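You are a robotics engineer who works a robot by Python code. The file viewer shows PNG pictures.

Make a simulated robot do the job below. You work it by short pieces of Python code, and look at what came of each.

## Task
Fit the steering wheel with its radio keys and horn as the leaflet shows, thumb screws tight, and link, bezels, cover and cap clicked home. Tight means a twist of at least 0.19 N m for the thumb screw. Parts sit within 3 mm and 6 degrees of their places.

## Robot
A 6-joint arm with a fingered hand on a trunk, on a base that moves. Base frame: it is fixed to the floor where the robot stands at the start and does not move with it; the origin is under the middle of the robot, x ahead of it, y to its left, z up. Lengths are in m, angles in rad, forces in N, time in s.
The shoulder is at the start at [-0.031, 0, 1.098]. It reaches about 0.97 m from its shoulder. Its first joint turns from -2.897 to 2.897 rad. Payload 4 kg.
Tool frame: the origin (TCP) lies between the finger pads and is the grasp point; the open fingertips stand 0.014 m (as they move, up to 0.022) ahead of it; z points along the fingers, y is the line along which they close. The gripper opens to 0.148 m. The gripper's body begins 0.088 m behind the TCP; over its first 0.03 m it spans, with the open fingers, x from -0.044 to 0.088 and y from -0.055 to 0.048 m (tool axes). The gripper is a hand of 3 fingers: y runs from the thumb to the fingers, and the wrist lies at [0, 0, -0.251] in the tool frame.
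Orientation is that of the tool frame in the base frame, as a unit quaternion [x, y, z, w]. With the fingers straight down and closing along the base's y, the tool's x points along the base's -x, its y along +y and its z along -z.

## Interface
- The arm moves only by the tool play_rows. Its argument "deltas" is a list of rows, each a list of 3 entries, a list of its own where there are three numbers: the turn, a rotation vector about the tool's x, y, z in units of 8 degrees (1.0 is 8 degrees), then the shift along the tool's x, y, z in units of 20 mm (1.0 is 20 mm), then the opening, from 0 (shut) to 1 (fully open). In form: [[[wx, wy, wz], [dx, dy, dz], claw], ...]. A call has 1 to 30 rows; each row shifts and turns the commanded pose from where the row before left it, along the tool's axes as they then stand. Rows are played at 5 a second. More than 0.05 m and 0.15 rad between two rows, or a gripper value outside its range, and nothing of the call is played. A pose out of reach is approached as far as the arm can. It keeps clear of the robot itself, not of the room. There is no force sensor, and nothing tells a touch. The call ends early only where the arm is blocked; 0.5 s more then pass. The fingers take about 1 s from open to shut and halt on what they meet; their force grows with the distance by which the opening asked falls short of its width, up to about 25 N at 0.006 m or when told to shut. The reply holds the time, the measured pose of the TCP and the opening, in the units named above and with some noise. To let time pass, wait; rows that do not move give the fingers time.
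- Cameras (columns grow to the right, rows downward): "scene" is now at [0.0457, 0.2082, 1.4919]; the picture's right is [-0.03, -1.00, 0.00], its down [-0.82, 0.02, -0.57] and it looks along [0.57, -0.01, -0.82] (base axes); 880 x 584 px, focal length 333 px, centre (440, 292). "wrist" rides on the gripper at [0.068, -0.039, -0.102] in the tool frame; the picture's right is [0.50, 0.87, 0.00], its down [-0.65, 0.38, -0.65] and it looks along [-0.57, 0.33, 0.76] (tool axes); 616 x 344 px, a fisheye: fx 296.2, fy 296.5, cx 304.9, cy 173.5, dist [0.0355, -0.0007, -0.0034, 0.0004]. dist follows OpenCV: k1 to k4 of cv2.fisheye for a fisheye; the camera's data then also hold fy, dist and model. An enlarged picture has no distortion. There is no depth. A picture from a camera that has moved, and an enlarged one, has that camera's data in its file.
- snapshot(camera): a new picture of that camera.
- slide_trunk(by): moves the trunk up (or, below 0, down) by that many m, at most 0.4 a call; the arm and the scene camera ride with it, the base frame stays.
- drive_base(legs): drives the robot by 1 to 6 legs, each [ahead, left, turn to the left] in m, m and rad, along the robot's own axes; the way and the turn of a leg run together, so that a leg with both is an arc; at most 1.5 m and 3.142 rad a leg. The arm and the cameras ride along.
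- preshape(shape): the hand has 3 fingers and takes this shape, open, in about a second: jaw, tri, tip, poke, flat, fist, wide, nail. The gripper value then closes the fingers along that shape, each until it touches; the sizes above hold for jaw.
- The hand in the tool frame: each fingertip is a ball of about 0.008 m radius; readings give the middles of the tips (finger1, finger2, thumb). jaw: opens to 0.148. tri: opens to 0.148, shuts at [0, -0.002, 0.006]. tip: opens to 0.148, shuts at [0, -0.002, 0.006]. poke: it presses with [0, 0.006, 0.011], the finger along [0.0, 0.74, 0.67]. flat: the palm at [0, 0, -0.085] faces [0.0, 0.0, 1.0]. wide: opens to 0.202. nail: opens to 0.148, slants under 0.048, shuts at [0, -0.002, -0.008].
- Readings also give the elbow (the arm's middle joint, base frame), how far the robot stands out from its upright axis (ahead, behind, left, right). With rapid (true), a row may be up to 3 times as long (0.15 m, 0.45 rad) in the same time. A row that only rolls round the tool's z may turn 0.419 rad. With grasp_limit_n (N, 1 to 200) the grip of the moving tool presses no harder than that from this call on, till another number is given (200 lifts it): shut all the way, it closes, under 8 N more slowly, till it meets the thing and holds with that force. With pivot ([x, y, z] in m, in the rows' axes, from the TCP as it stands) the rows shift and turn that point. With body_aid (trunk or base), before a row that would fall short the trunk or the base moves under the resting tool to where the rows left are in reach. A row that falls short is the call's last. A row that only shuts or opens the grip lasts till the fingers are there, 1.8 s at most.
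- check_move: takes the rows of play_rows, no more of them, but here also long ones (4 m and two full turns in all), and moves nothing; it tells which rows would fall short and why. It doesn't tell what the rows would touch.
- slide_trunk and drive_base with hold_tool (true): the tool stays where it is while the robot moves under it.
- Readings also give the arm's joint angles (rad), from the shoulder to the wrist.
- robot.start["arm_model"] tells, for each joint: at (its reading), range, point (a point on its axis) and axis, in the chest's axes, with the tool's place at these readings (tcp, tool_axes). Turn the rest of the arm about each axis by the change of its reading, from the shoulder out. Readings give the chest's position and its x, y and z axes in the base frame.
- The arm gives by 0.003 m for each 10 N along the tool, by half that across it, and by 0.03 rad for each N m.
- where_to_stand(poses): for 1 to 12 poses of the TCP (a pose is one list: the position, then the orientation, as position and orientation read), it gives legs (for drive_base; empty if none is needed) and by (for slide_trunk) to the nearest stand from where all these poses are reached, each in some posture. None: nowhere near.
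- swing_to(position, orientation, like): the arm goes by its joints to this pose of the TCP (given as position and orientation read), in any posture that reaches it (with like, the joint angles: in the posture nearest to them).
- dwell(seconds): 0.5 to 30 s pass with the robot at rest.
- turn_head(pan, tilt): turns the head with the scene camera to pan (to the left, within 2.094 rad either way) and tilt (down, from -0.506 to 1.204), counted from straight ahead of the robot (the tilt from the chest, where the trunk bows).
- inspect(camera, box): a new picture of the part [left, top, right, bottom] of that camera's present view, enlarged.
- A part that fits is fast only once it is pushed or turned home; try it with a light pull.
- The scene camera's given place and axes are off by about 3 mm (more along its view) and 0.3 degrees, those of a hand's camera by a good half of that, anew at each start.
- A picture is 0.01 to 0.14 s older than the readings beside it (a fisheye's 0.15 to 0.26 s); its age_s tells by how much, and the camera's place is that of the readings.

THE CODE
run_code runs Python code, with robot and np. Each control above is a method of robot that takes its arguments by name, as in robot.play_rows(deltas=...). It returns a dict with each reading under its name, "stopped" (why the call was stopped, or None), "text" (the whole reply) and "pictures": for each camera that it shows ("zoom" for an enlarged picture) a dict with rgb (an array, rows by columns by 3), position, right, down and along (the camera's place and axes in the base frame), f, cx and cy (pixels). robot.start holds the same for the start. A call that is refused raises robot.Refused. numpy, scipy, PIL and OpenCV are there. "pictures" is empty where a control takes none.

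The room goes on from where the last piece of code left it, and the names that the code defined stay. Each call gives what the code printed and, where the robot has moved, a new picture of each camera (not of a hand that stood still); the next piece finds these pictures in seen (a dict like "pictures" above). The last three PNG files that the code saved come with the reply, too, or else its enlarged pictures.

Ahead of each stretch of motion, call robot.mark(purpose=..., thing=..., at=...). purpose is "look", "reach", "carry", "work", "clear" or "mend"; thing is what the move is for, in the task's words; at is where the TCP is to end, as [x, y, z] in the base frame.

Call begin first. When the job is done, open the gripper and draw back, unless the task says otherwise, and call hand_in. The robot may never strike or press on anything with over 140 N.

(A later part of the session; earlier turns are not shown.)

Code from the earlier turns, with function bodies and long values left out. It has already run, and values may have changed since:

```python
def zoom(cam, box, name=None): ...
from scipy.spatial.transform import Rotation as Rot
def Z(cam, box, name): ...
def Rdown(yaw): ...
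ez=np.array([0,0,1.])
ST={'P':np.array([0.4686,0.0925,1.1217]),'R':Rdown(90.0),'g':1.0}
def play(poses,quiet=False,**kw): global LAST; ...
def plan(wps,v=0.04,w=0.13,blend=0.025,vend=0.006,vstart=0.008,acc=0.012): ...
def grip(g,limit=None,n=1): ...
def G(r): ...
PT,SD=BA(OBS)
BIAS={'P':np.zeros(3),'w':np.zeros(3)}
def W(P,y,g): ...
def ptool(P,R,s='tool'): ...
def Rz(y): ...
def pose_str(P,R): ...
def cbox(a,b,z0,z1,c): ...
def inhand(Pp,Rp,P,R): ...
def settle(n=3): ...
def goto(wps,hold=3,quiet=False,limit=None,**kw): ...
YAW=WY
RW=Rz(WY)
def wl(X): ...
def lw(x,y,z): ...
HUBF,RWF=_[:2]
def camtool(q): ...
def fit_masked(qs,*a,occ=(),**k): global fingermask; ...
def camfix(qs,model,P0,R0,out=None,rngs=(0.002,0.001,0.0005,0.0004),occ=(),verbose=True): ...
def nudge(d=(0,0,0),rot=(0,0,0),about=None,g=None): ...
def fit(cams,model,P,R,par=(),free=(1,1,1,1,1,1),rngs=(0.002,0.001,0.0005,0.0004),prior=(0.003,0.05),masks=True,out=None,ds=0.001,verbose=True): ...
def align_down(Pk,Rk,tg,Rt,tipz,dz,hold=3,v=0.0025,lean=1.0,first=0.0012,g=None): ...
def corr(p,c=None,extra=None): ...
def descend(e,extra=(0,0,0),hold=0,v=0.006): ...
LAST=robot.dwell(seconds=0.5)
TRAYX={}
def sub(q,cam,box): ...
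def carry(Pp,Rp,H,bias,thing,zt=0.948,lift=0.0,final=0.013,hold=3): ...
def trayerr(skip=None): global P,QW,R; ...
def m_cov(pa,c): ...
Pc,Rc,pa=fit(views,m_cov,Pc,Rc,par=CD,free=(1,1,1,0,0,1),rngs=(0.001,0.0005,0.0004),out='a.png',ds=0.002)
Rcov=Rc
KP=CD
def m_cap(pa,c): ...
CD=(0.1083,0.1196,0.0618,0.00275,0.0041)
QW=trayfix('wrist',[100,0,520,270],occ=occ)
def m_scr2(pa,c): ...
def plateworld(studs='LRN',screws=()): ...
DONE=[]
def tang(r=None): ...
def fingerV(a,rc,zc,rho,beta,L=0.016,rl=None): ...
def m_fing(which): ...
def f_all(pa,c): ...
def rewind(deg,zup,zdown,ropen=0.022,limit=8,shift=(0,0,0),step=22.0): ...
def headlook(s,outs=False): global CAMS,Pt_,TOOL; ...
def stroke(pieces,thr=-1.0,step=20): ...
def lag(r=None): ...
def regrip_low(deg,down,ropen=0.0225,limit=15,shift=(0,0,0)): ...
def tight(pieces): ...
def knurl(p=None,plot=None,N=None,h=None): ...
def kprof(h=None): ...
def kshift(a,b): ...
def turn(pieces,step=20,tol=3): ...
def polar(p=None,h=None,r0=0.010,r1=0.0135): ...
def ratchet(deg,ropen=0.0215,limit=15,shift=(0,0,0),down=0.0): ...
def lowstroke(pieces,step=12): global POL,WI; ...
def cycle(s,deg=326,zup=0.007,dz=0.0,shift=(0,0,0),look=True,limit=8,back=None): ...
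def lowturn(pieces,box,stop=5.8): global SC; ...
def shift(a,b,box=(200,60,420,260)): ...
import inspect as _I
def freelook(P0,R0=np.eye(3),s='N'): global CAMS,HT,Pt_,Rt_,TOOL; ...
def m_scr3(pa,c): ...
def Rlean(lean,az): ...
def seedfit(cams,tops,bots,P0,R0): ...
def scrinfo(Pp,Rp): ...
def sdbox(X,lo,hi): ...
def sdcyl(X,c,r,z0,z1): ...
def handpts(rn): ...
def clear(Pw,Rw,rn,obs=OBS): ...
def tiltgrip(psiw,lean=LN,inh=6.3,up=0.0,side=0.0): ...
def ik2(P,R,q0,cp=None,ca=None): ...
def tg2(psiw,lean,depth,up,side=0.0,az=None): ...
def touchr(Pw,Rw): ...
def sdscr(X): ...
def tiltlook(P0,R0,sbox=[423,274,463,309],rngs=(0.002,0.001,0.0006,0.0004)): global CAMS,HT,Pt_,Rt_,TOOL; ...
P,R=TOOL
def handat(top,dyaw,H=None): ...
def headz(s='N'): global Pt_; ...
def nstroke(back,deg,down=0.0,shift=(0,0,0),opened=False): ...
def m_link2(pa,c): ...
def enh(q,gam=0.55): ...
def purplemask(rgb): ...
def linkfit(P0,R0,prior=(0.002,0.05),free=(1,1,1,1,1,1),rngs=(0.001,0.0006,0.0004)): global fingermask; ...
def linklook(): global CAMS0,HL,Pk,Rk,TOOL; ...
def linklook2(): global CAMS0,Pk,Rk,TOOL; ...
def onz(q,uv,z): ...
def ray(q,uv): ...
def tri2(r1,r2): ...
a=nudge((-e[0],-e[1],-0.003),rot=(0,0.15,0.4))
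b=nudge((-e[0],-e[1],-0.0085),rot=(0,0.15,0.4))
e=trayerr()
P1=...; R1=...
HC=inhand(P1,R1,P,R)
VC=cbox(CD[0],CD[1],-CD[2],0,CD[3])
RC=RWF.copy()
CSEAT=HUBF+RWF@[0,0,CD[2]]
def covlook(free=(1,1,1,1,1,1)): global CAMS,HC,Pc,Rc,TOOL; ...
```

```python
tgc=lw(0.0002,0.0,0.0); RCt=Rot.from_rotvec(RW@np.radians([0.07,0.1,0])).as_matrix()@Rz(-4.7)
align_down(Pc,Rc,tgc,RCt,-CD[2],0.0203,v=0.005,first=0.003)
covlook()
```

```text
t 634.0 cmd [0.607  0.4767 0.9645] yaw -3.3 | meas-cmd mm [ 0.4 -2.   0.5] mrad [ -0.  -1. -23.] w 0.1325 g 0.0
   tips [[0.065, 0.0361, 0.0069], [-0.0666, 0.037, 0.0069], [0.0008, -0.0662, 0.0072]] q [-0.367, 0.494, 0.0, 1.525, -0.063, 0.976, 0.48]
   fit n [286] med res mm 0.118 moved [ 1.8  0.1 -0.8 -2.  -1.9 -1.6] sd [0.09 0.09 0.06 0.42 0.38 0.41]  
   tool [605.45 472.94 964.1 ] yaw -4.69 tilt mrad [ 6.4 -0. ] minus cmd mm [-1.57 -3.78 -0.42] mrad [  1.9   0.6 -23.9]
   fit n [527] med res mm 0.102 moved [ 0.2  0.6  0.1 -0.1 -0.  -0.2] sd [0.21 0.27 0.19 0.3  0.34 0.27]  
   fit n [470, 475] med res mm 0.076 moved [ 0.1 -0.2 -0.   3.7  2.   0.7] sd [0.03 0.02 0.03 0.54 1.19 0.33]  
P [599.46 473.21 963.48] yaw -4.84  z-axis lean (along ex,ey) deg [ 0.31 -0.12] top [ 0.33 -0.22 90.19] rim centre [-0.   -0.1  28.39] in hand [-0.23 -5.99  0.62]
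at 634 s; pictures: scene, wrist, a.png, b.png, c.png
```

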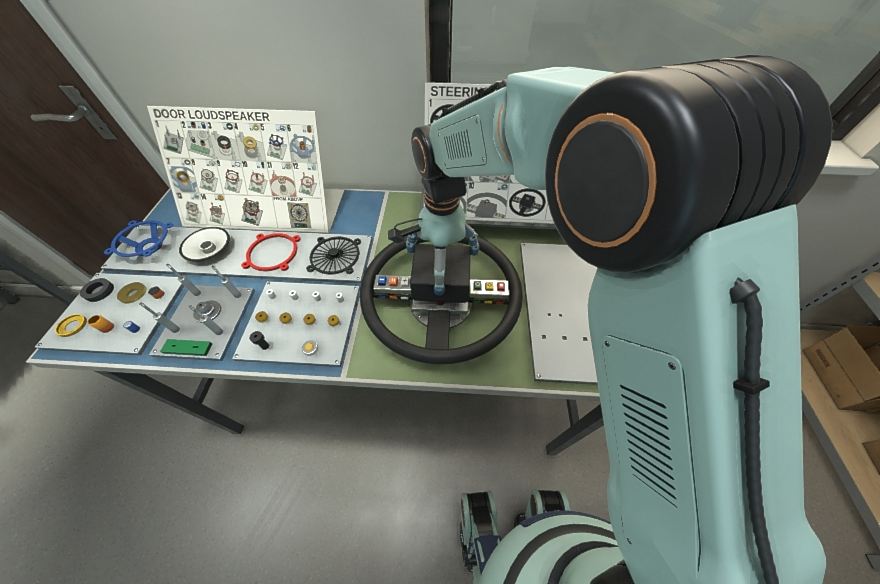

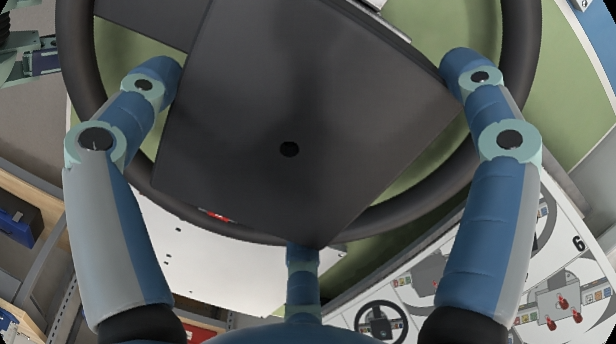

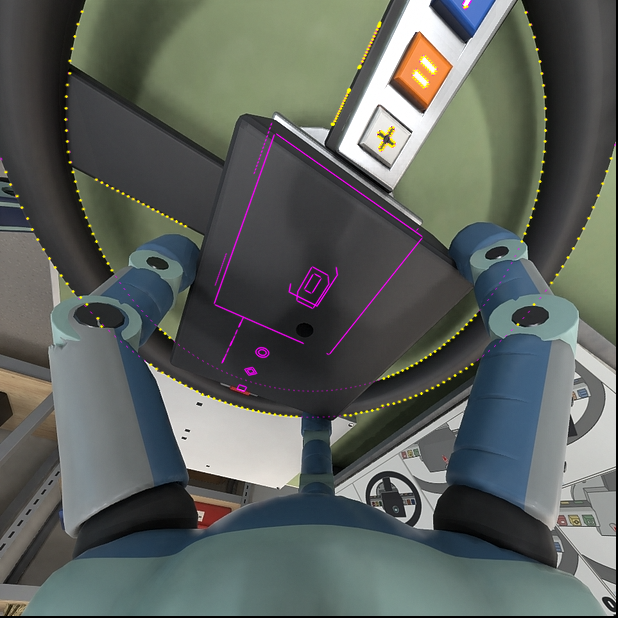

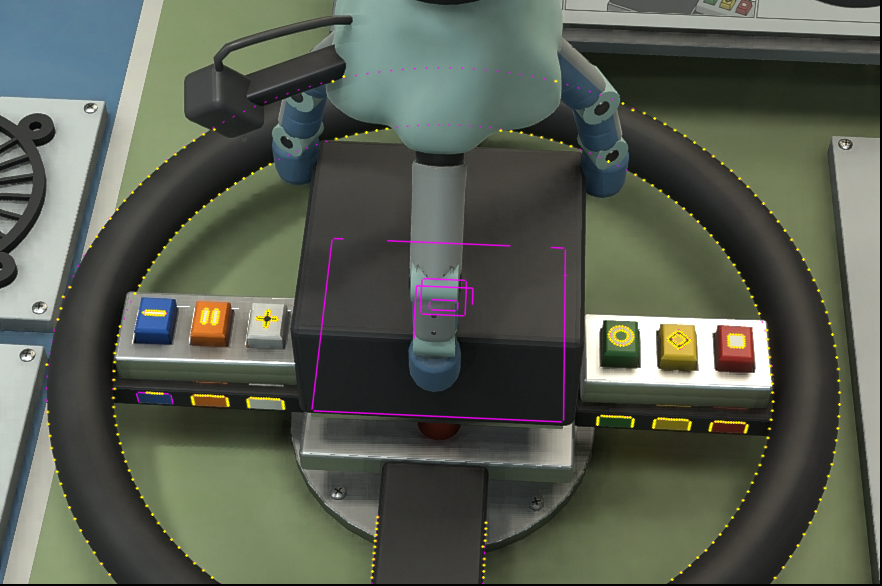

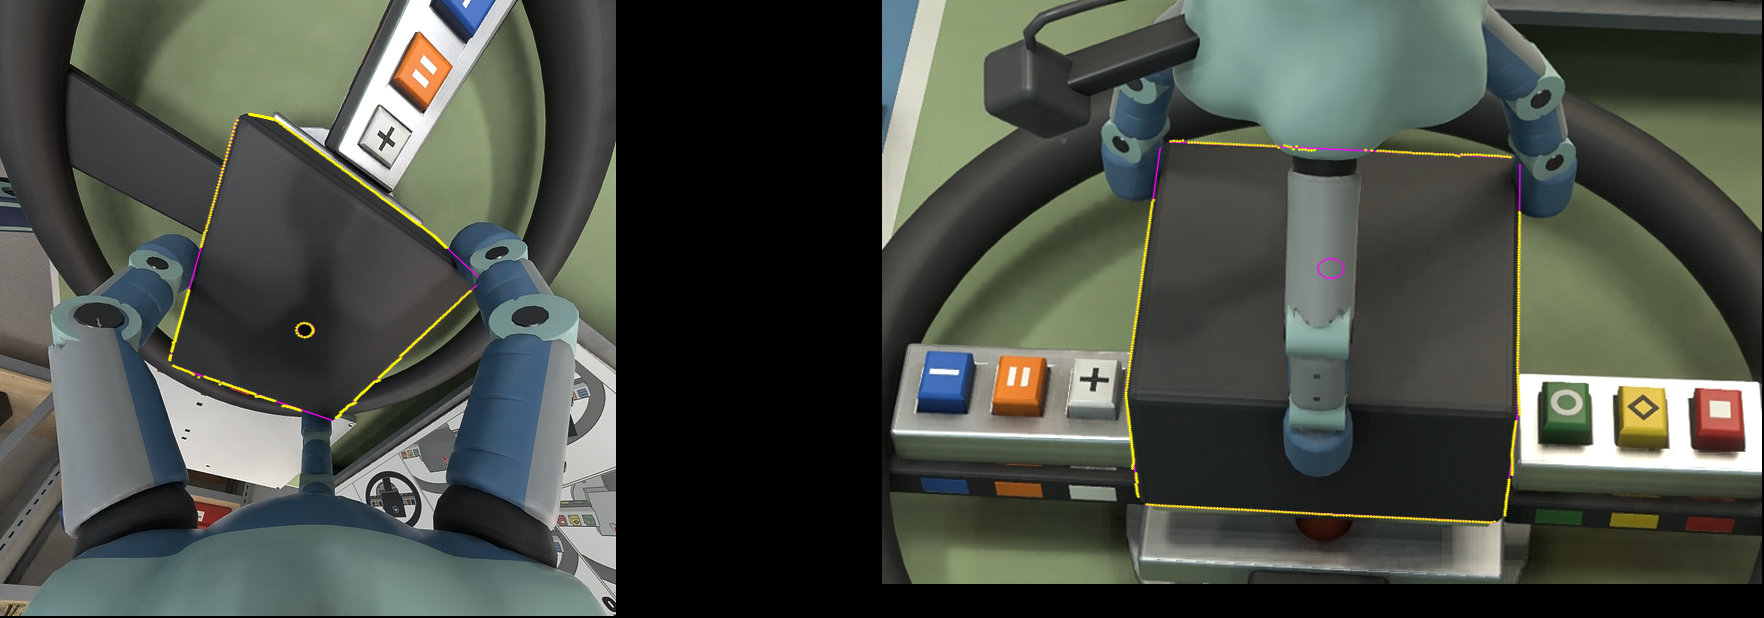

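```python
play([nudge((0.0001,0.0001,-z)) for z in (0.0015,0.004,0.007,0.007)])
dz=LAST['position'][2]-ST['P'][2]
if dz<0.0018:
    goto([nudge((0,0,-0.0185))],v=0.005,vstart=0.003,vend=0.002,acc=0.002,hold=3)
covlook()
```

```text
t 635.3 cmd [0.6071 0.4768 0.9575] yaw -3.3 | meas-cmd mm [ 0.6 -3.2 -2.1] mrad [ -3.   5. -23.] w 0.1324 g 0.0
   tips [[0.0653, 0.0371, 0.0068], [-0.0652, 0.0388, 0.0073], [0.0003, -0.0661, 0.0083]] q [-0.363, 0.504, 0.0, 1.529, -0.063, 0.965, 0.478]
t 637.0 cmd [0.6071 0.4768 0.939 ] yaw -3.3 | meas-cmd mm [ 0.3 -2.5 -1.3] mrad [ -2.   0. -23.] w 0.1326 g 0.0
   tips [[0.0653, 0.0371, 0.0068], [-0.0652, 0.0388, 0.0073], [0.0003, -0.0661, 0.0083]] q [-0.363, 0.527, 0.0, 1.545, -0.065, 0.923, 0.482]
   fit n [317] med res mm 0.105 moved [ 1.9 -0.2 -1.4 -2.7 -1.3 -0.5] sd [0.07 0.07 0.06 0.39 0.33 0.32]  
   tool [605.5 473.4 939.1] yaw -4.69 tilt mrad [7.  0.4] minus cmd mm [-1.63 -3.41  0.07] mrad [  2.4   1.  -24. ]
   fit n [537] med res mm 0.100 moved [ 0.   0.7  0.1 -0.1 -0.1 -0.2] sd [0.2  0.26 0.19 0.3  0.34 0.26]  
   fit n [461, 462] med res mm 0.090 moved [ 0.7  0.2  0.  -1.9 -1.5  2.8] sd [0.04 0.02 0.06 0.57 1.82 0.33]  
P [600.2  473.83 938.5 ] yaw -4.68  z-axis lean (along ex,ey) deg [ 0.24 -0.04] top [ 1.02  0.46 65.21] rim centre [0.76 0.5  3.41] in hand [-0.01 -5.32  0.6 ]
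at 637 s; pictures: scene, wrist, a.png, b.png, c.png
```

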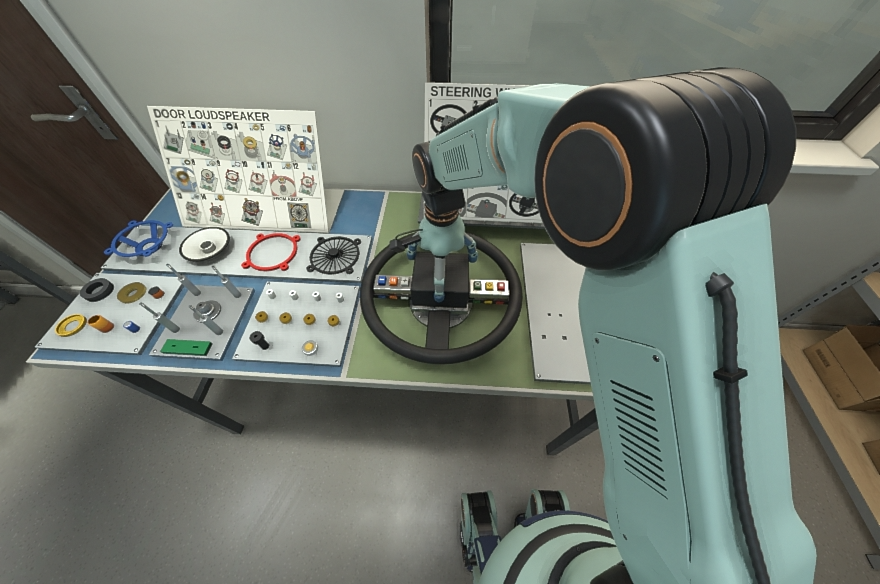

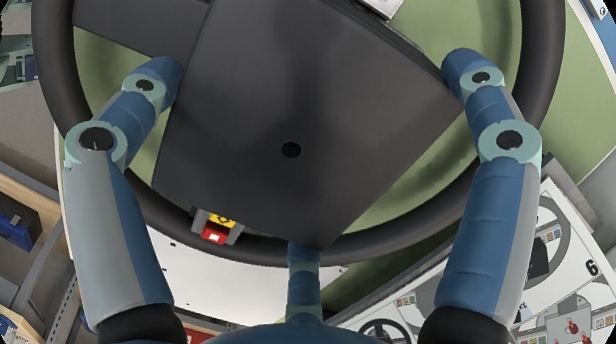

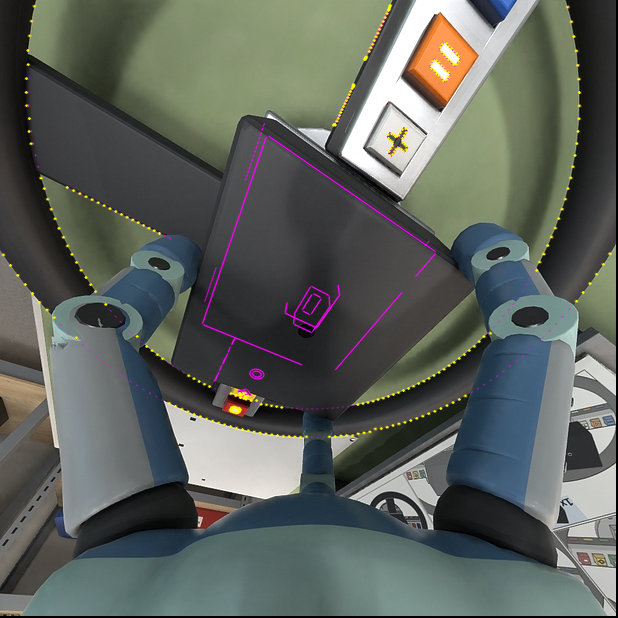

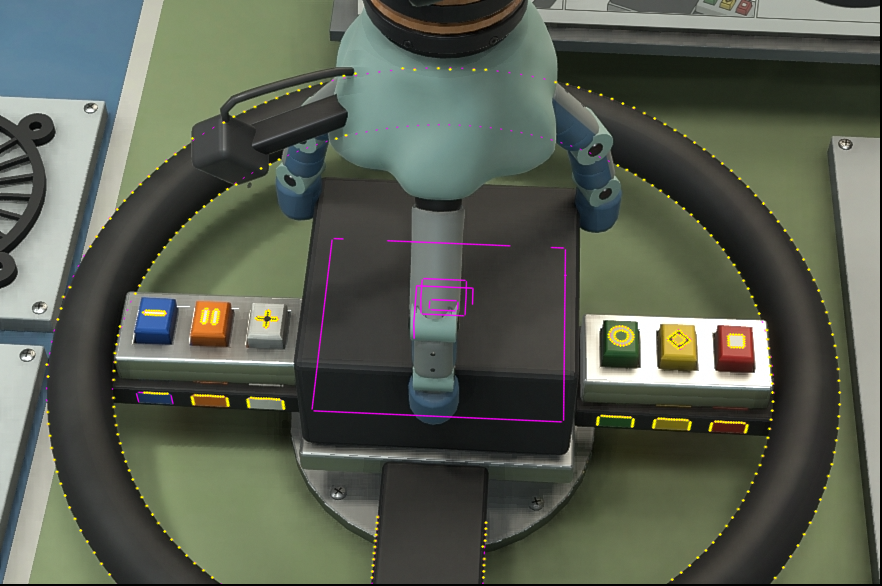

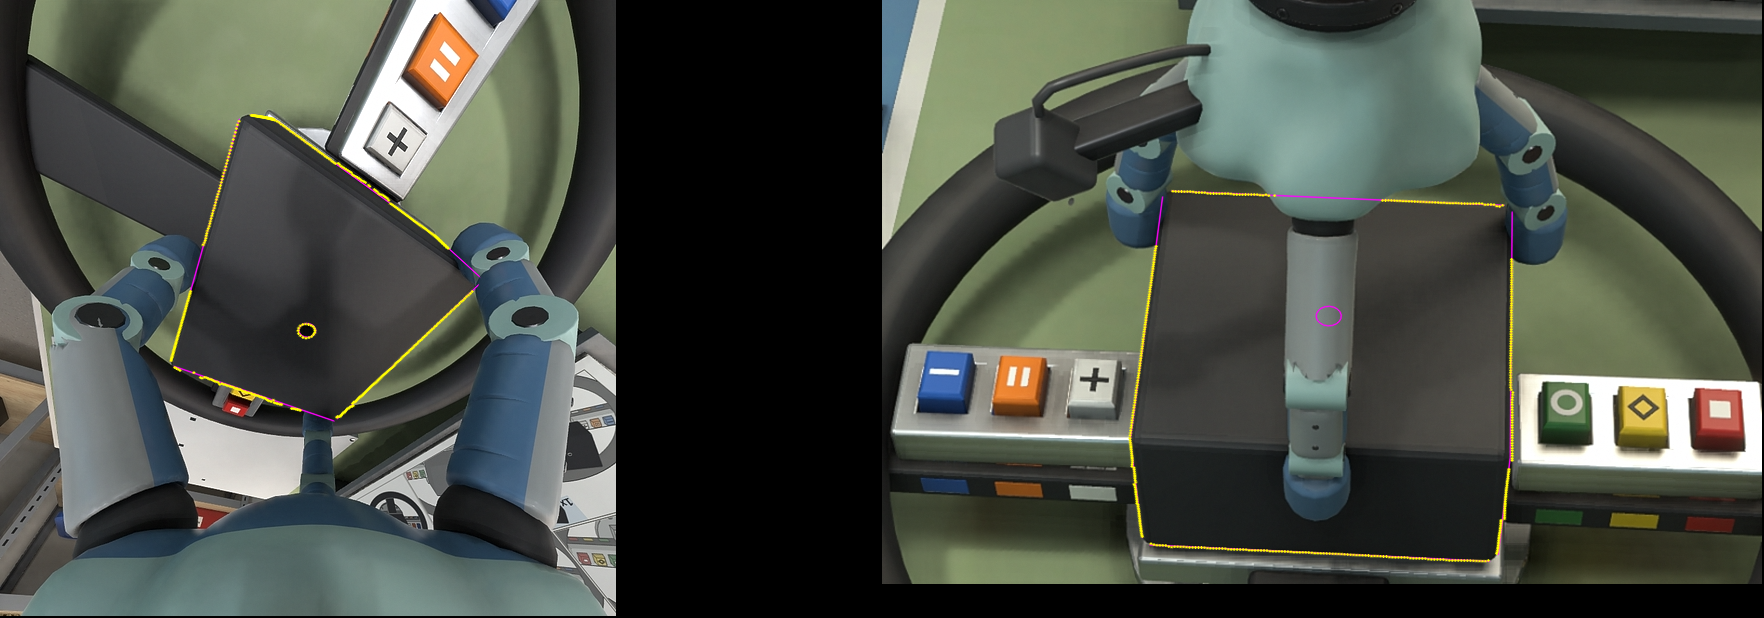

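```python
s_=(-0.0008,-0.0005)
play([nudge((*s_,-z)) for z in (0.0006,0.002,0.0034,0.0044,0.0044,0.0044,0.0044)])
covlook()
```

```text
t 638.7 cmd [0.6063 0.4764 0.9346] yaw -3.3 | meas-cmd mm [ 1.2 -3.3  1.6] mrad [ -2.  -5. -23.] w 0.1326 g 0.0
   tips [[0.0653, 0.0371, 0.0068], [-0.0662, 0.0366, 0.0075], [0.0003, -0.0661, 0.0083]] q [-0.363, 0.529, 0.0, 1.55, -0.066, 0.915, 0.482]
   fit n [325] med res mm 0.084 moved [ 0.1  0.8 -0.1 -2.9 -0.4 -0.9] sd [0.07 0.07 0.05 0.35 0.32 0.31]  
   tool [604.91 472.75 936.42] yaw -4.69 tilt mrad [ 7.3 -1.8] minus cmd mm [-1.38 -3.63  1.79] mrad [  2.8  -1.1 -24. ]
   fit n [530] med res mm 0.098 moved [-0.   0.6  0.1 -0.  -0.3 -0.1] sd [0.21 0.26 0.19 0.3  0.35 0.27]  
   fit n [470, 461] med res mm 0.088 moved [ 0.1 -0.1  0.6 -0.2  5.8 -2.1] sd [0.03 0.02 0.04 0.55 1.24 0.34]  
P [599.69 473.08 936.41] yaw -4.80  z-axis lean (along ex,ey) deg [ 0.45 -0.04] top [ 0.57 -0.33 63.11] rim centre [ 0.09 -0.29  1.32] in hand [-0.09 -5.23  0.  ]
at 639 s; pictures: scene, wrist, a.png, b.png, c.png
```

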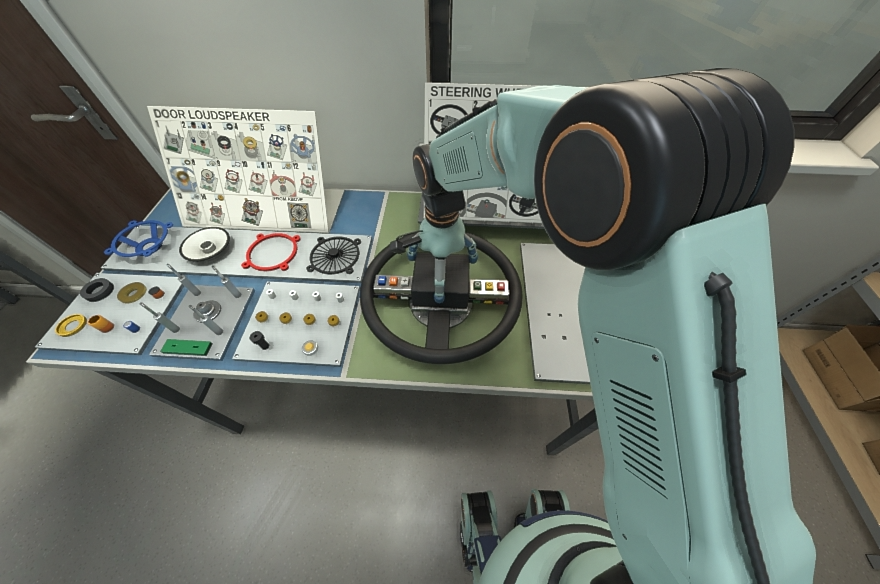

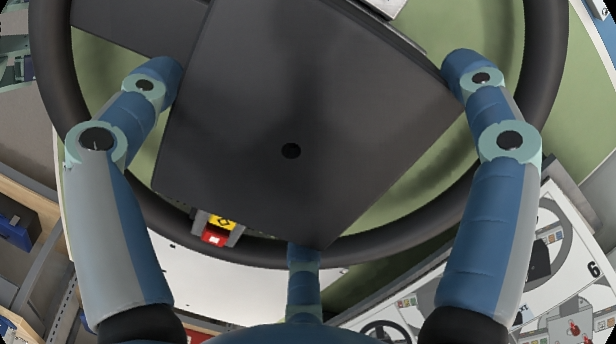

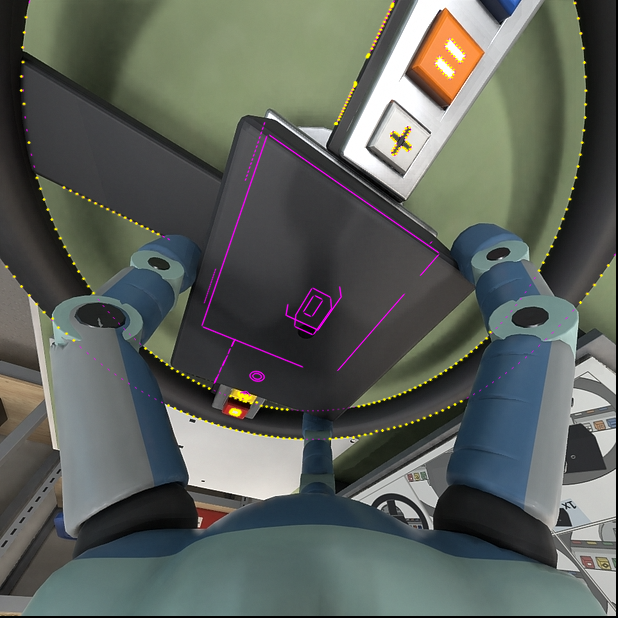

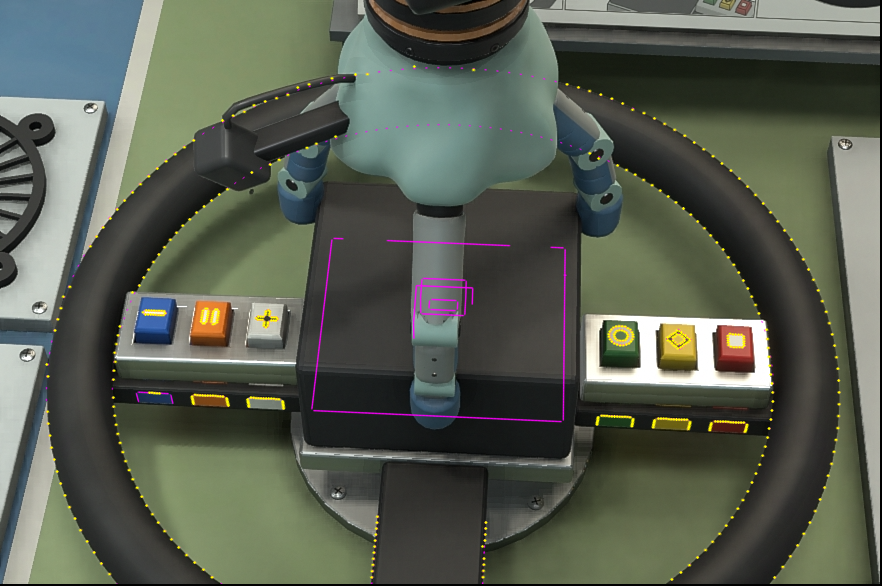

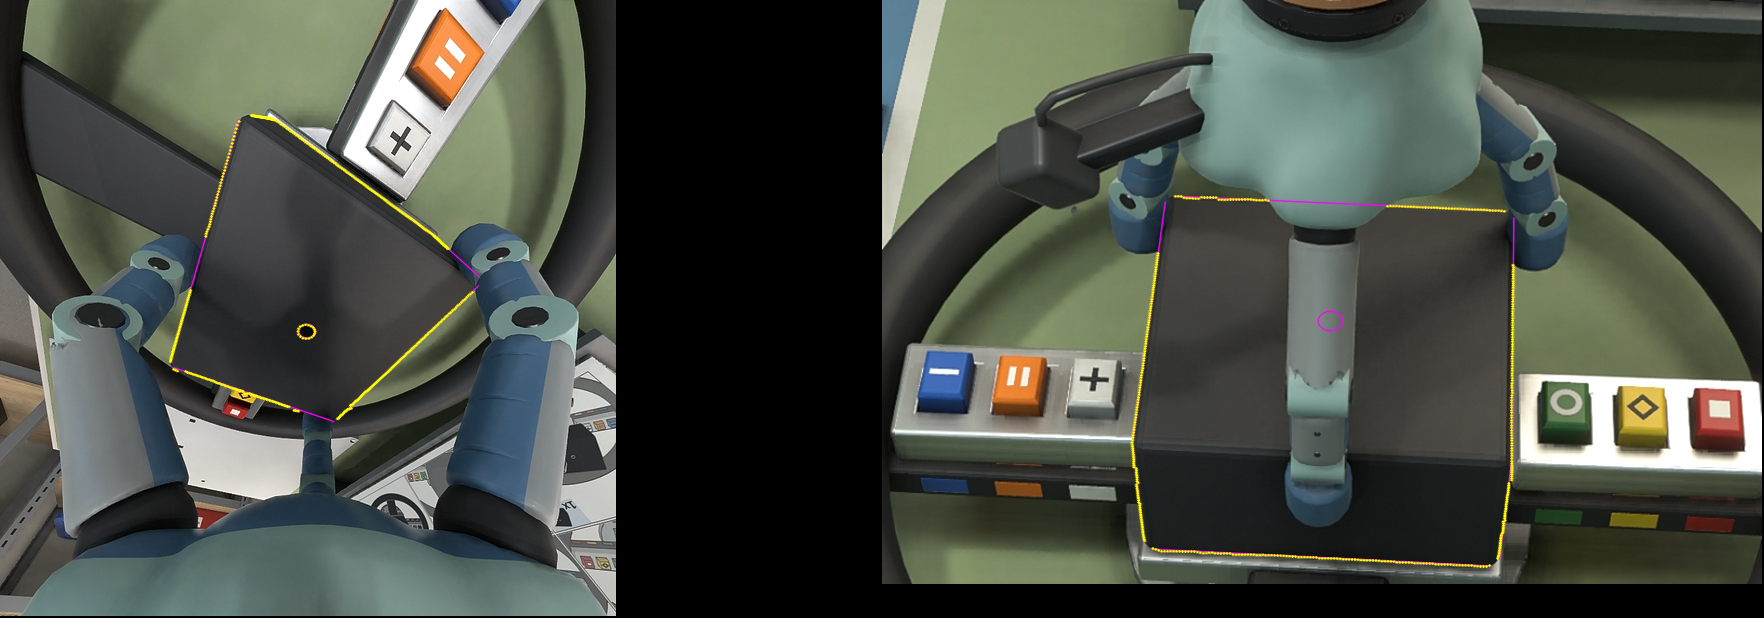

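```python
robot.mark(purpose='work',thing='cover',at=(TOOL[0]-ez*0.0013).tolist())
play([nudge((-0.0002,0.0002,-z)) for z in (0.0015,0.0035,0.0052,0.0058,0.0058,0.0058,0.0058)])
covlook()
```

```text
t 640.2 cmd [0.6061 0.4766 0.9288] yaw -3.3 | meas-cmd mm [ 0.2 -3.   4.5] mrad [ -2. -11. -23.] w 0.1325 g 0.0
   tips [[0.0653, 0.0371, 0.0068], [-0.0662, 0.0366, 0.0075], [0.0003, -0.0661, 0.0083]] q [-0.365, 0.531, 0.0, 1.555, -0.072, 0.902, 0.489]
   fit n [330] med res mm 0.096 moved [ 1.6 -0.3 -0.9 -3.4 -1.3 -1.3] sd [0.07 0.07 0.05 0.36 0.32 0.32]  
   tool [604.68 473.   934.59] yaw -4.71 tilt mrad [ 6.3 -8.7] minus cmd mm [-1.43 -3.59  5.76] mrad [  1.9  -8.1 -24.4]
   fit n [533] med res mm 0.100 moved [-0.1  0.6  0.1 -0.1 -0.4 -0.1] sd [0.21 0.27 0.19 0.3  0.35 0.27]  
   fit n [470, 455] med res mm 0.083 moved [-0.1 -0.   0.9 -0.4  4.8 -0.1] sd [0.03 0.02 0.04 0.55 1.17 0.34]  
P [599.34 473.31 935.46] yaw -4.83  z-axis lean (along ex,ey) deg [0.31 0.03] top [ 0.2  -0.13 62.17] rim centre [-0.14 -0.16  0.37] in hand [-0.12 -5.34 -0.92]
at 640 s; pictures: scene, wrist, a.png, b.png, c.png
```

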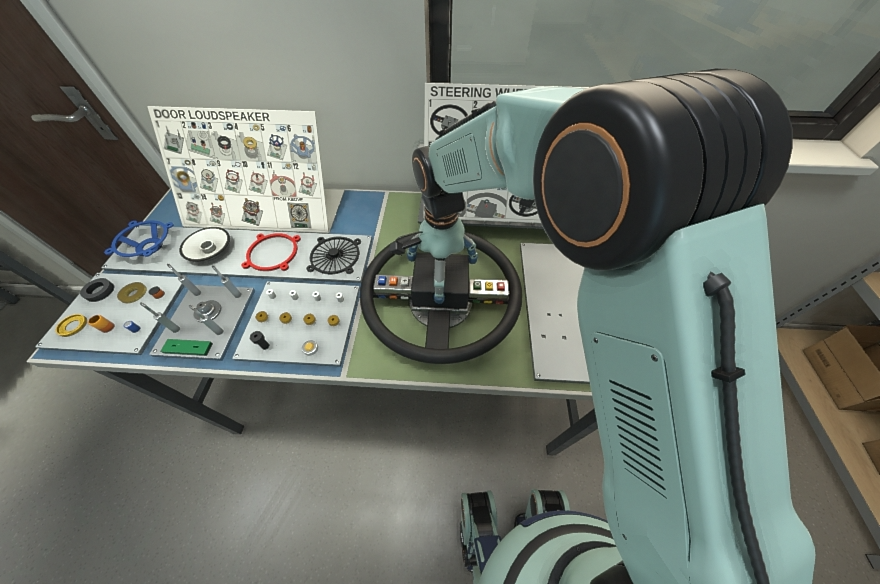

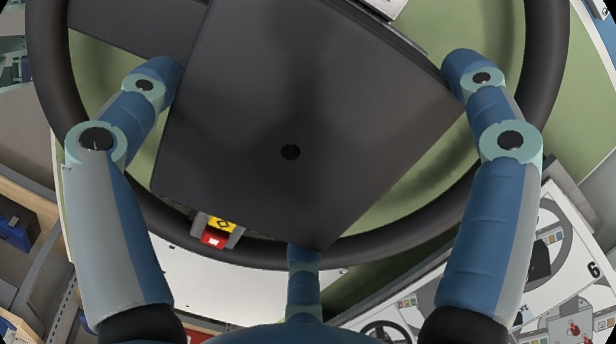

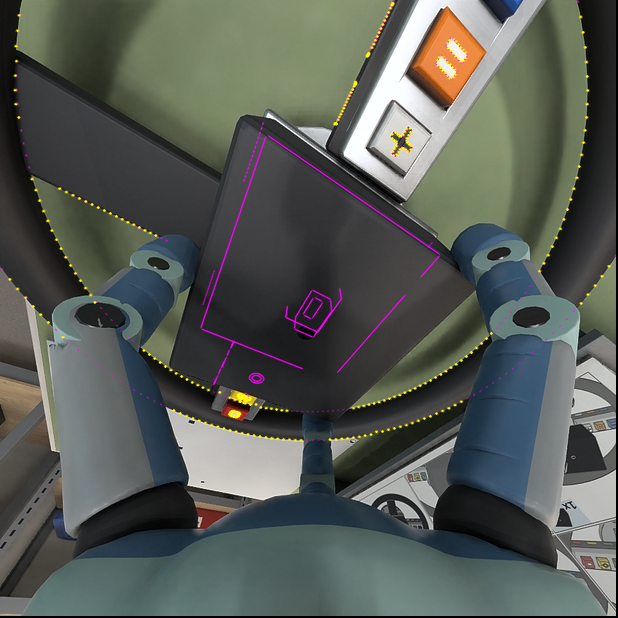

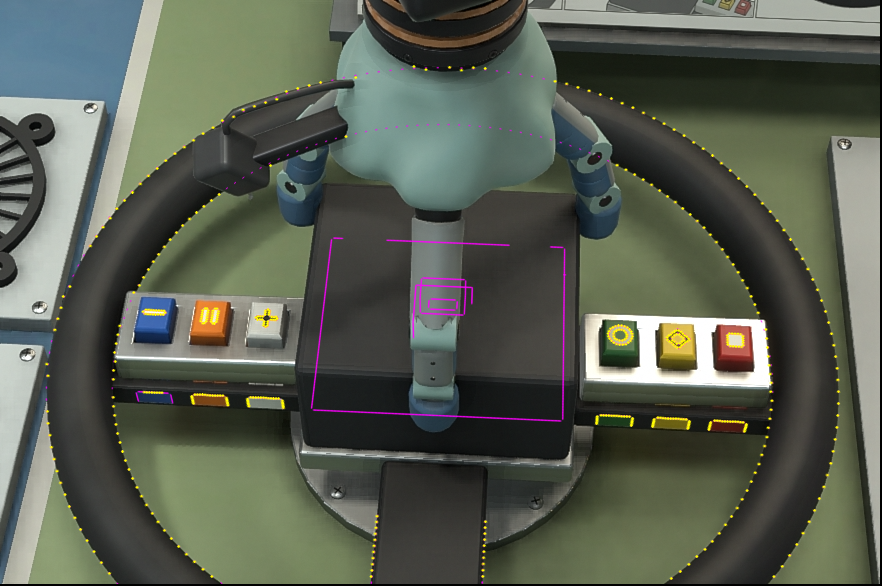

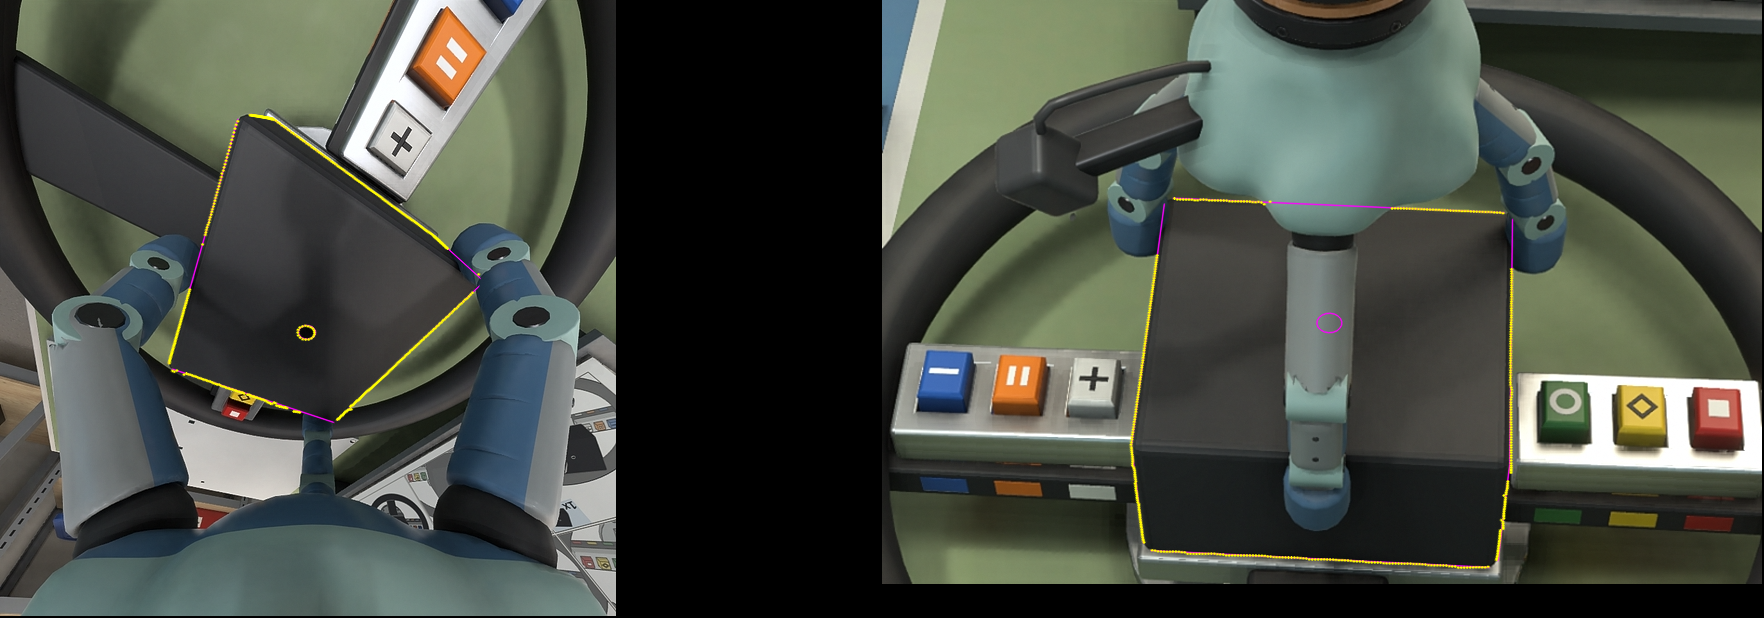

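```python
play([nudge((0,0,z)) for z in (0.002,0.0045,0.0066,0.0077,0.0084,0.0084,0.0084,0.0084)])
covlook()
```

```text
t 641.9 cmd [0.6061 0.4766 0.9372] yaw -3.3 | meas-cmd mm [-0.9 -3.  -2.3] mrad [ -2.   0. -23.] w 0.1327 g 0.0
   tips [[0.0653, 0.0371, 0.0068], [-0.0662, 0.0366, 0.0075], [0.0003, -0.0661, 0.0083]] q [-0.365, 0.529, 0.0, 1.552, -0.066, 0.915, 0.483]
   fit n [314] med res mm 0.097 moved [ 1.6  0.8 -0.  -2.  -1.8 -0.7] sd [0.07 0.07 0.05 0.35 0.32 0.32]  
   tool [604.61 472.99 936.  ] yaw -4.69 tilt mrad [ 6.5 -1. ] minus cmd mm [-1.5  -3.6  -1.23] mrad [  1.9  -0.3 -24. ]
   fit n [539] med res mm 0.094 moved [-0.1  0.6  0.1 -0.  -0.5 -0.1] sd [0.21 0.26 0.19 0.3  0.34 0.26]  
   fit n [474, 464] med res mm 0.099 moved [ 0.2  0.  -1.3 -0.1 -2.9 -0.1] sd [0.04 0.02 0.05 0.57 1.55 0.34]  
P [599.43 473.31 935.57] yaw -4.81  z-axis lean (along ex,ey) deg [0.59 0.05] top [ 0.29 -0.12 62.27] rim centre [-0.35 -0.18  0.48] in hand [-0.11 -5.19  0.43]
at 642 s; pictures: scene, wrist, a.png, b.png, c.png
```

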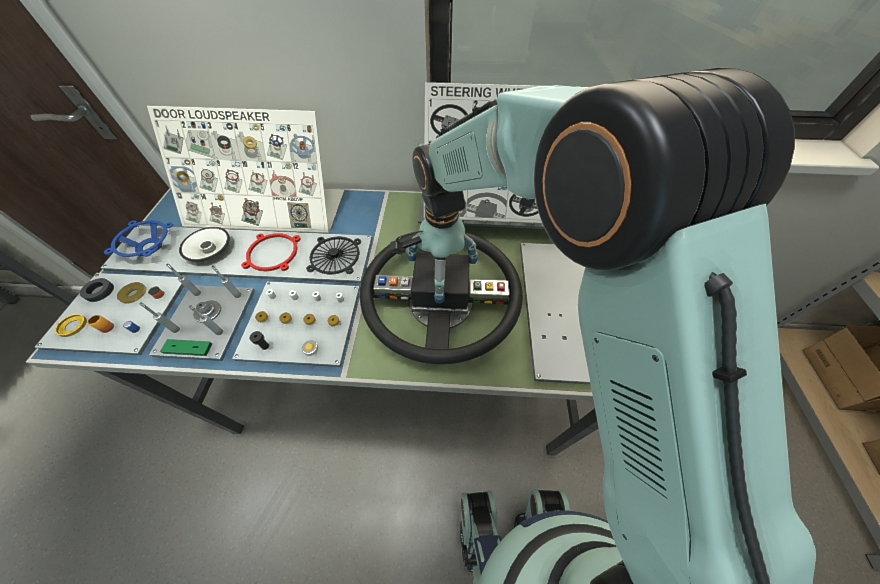

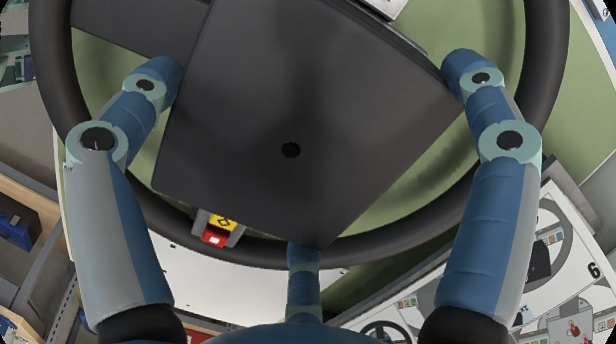

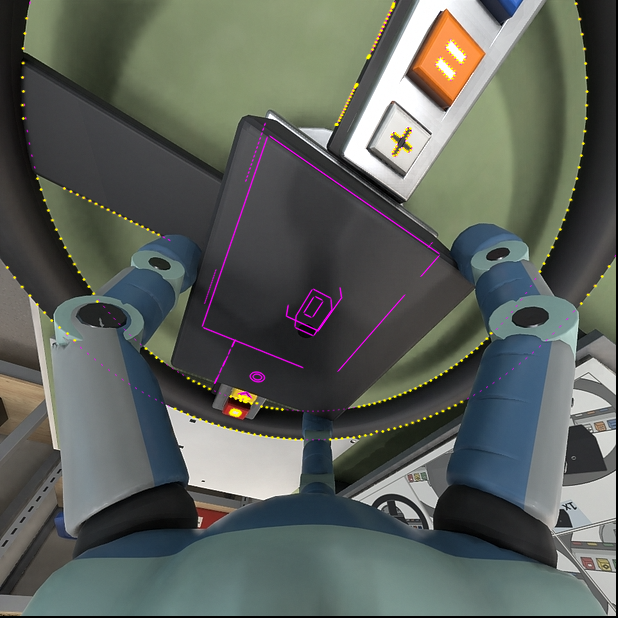

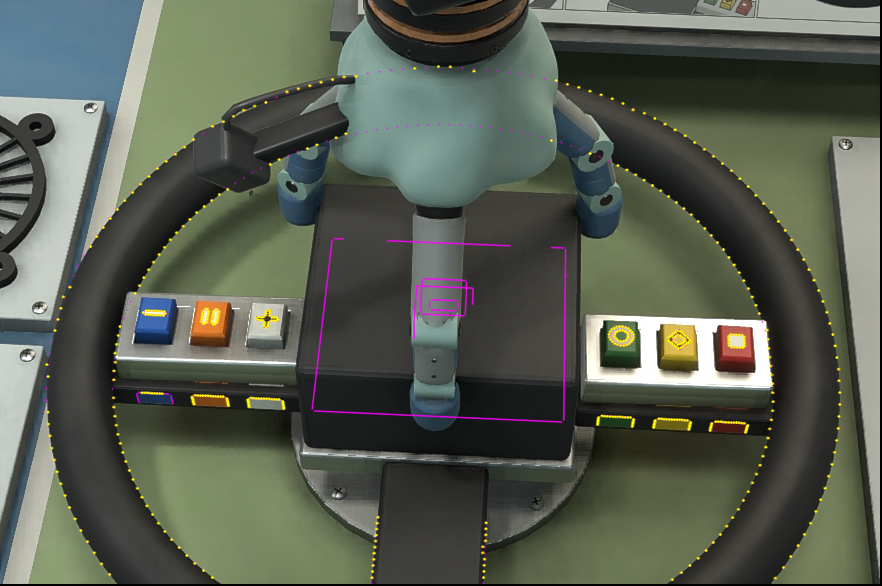

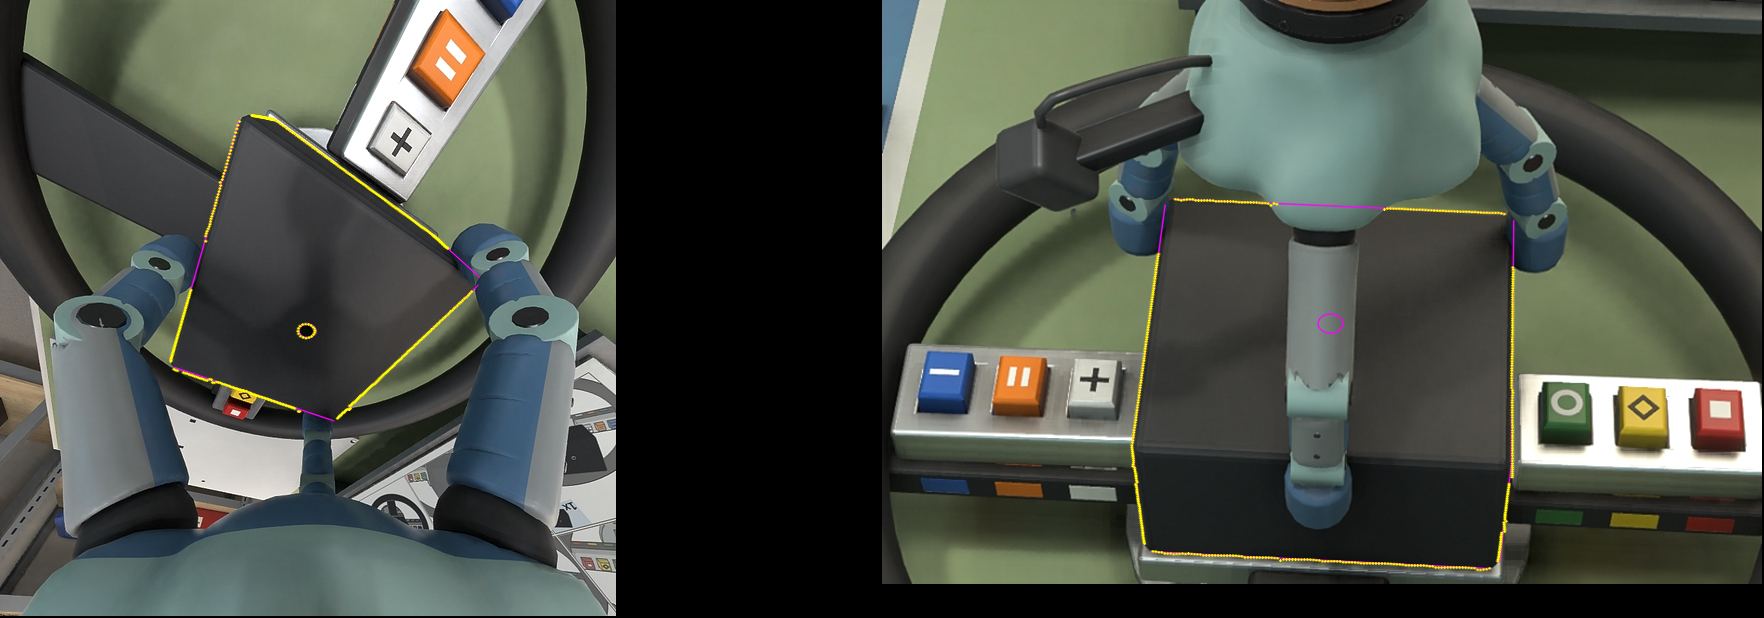

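```python
COV=(Pc.copy(),RWF.copy()); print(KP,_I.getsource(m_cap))
robot.mark(purpose='clear',thing='cover',at=(ST['P']+ez*0.03).tolist())
play([(ST['P'],ST['R'],1.0)],quiet=True,grasp_limit_n=25)
T=np.r_[PT['cap'][:2],0.8489]; BIAS['P']=np.array([-0.009,0.001,0.001]); BIAS['w']=np.zeros(3); Rn=Rdown(-60+YAW+1.4); g=G(0.032)
robot.mark(purpose='reach',thing='cap',at=T.tolist())
P0=ST['P'].copy(); d=T-P0; d[2]=0; d/=np.linalg.norm(d)
ps=plan([nudge((0,0,0.036)),(np.r_[(P0+0.17*d)[:2],0.972],Rdown(-30),g),W(np.r_[(T-0.015*d)[:2],0.905],Rn,g),W(T+[0,0,0.016],Rn,g)],vstart=0.005,blend=0.028)
ps=[(p[0],p[1],1.0 if i<4 else g) for i,p in enumerate(ps)]
print([(wl(p[0])*1e3).round(0).tolist() for p in ps[:9]])
play(ps+[ps[-1]]*3); e=trayerr(); Z('wrist',[255,75,355,175],'a')
```

```text
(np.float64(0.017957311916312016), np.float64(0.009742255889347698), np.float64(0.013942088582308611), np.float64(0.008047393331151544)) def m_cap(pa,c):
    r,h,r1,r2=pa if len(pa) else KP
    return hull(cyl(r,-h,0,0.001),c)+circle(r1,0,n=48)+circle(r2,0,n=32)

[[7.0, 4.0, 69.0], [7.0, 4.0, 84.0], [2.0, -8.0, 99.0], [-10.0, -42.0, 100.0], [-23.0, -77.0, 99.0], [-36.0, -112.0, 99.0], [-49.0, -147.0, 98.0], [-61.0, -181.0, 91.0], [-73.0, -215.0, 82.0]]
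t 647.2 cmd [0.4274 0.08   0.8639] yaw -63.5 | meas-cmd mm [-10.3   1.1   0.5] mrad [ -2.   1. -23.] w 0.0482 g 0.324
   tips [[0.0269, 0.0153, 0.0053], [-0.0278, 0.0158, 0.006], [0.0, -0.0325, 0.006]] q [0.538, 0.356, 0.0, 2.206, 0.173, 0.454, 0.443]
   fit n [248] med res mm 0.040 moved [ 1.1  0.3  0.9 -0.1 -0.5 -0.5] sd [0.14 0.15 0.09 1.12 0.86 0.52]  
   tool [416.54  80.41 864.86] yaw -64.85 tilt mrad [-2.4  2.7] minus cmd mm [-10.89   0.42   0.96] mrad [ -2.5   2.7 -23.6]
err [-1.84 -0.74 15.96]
at 647 s; pictures: scene, wrist, a.png
```

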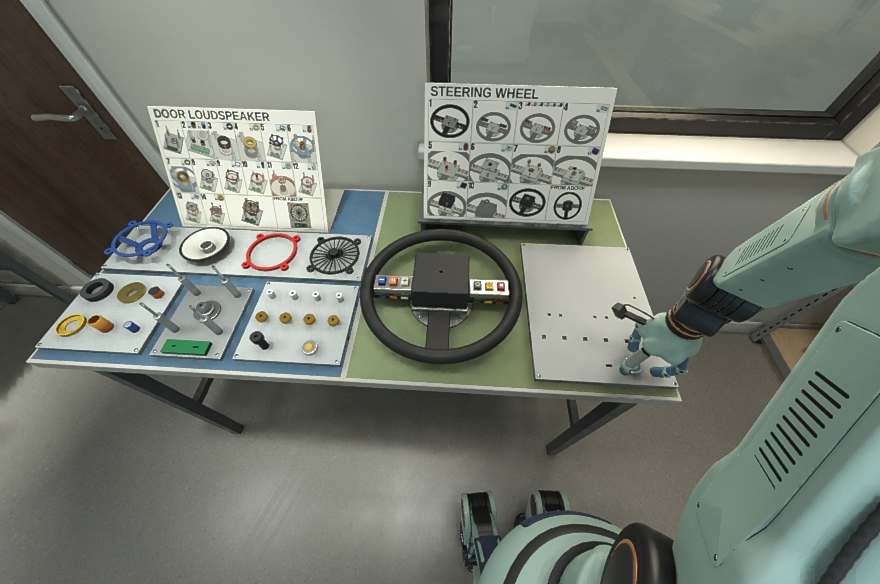

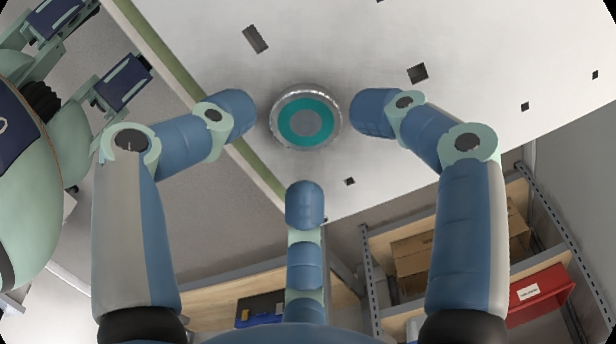

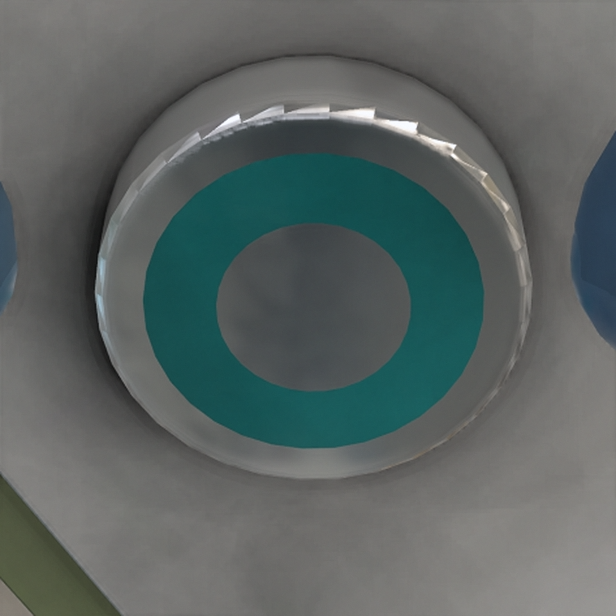

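```python
P1,R1,_=fit([sub(QW,'wrist',[255,75,355,175])],m_cap,PT['cap'],np.eye(3),free=(1,1,1,0,0,0),rngs=(0.0015,0.0008,0.0004),prior=(0.002,0.03),ds=0.0005); print(pose_str(P1,R1))
descend(e,extra=(0,0,-0.0003),hold=2,v=0.005); e2=trayerr(('cap',))
grip(0,limit=6); play(settle(2))
trayerr(('cap',)); q=sub(QW,'wrist',[245,85,365,205])
P1,R1,_=fit([q],m_cap,np.r_[P[:2],PT['cap'][2]],np.eye(3),free=(1,1,1,1,1,0),rngs=(0.002,0.001,0.0005,0.0004),prior=(0.002,0.03),ds=0.0005,out='c.png'); print(pose_str(P1,R1))
HK=inhand(P1,R1,P,R); print('in hand',(HK[0]*1e3).round(2),tang())
```

```text
fit n [558] med res mm 0.033 moved [0.1 0.3 0.4 0.  0.  0. ] sd [0.03 0.05 0.1 ]  
P [418.54  81.28 841.7 ] yaw 0.00  z-axis lean (along ex,ey) deg [0. 0.]
   fit n [65] med res mm 0.049 moved [ 0.9  0.2  0.3 -0.2 -0.2  0.8] sd [0.15 0.15 0.18 1.15 1.12 0.99]  
   tool [418.88  81.19 849.24] yaw -64.71 tilt mrad [-3.1 -0.1] minus cmd mm [-10.45   0.62   1.6 ] mrad [ -3.1  -0.1 -21.1]
err [0.43 0.24 0.34]
t 649.4 cmd [0.4293 0.0806 0.8476] yaw -63.5 | meas-cmd mm [-9.6  2.6  1.7] mrad [ -3.   3. -23.] w 0.0353 g 0
   tips [[0.0218, 0.0127, 0.0067], [-0.0214, 0.0132, 0.0055], [-0.0002, -0.0244, 0.0059]] q [0.531, 0.396, 0.0, 2.203, 0.187, 0.415, 0.435]
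t 650.0 cmd [0.4293 0.0806 0.8476] yaw -63.5 | meas-cmd mm [-9.6  2.6  1.3] mrad [ -3.   3. -23.] w 0.0342 g 0
   tips [[0.0204, 0.0123, 0.0052], [-0.0213, 0.0119, 0.0048], [0.0001, -0.023, 0.0048]] q [0.529, 0.398, 0.0, 2.203, 0.185, 0.415, 0.436]
   fit n [80] med res mm 0.029 moved [ 0.1  0.3 -0.7 -0.1  0.2  0.5] sd [0.14 0.14 0.17 1.14 1.12 0.97]  
   tool [418.68  81.5  849.16] yaw -64.87 tilt mrad [-2.1  2.4] minus cmd mm [-10.65   0.92   1.52] mrad [ -2.1   2.4 -23.9]
err [0.2  0.52 0.26]
   fit n [447] med res mm 0.031 moved [ 0.3 -0.9  0.6  0.7  0.9  0. ] sd [0.05 0.07 0.13 3.64 3.65]  
P [418.98  80.61 841.87] yaw 0.00  z-axis lean (along ex,ey) deg [ 0.05 -0.04]
in hand [-0.08  0.93  7.29] (array([0.5, 0.3, 0.1]), array([23.8, 24.4, 23. ]))
at 650 s; pictures: scene, wrist, c.png
```

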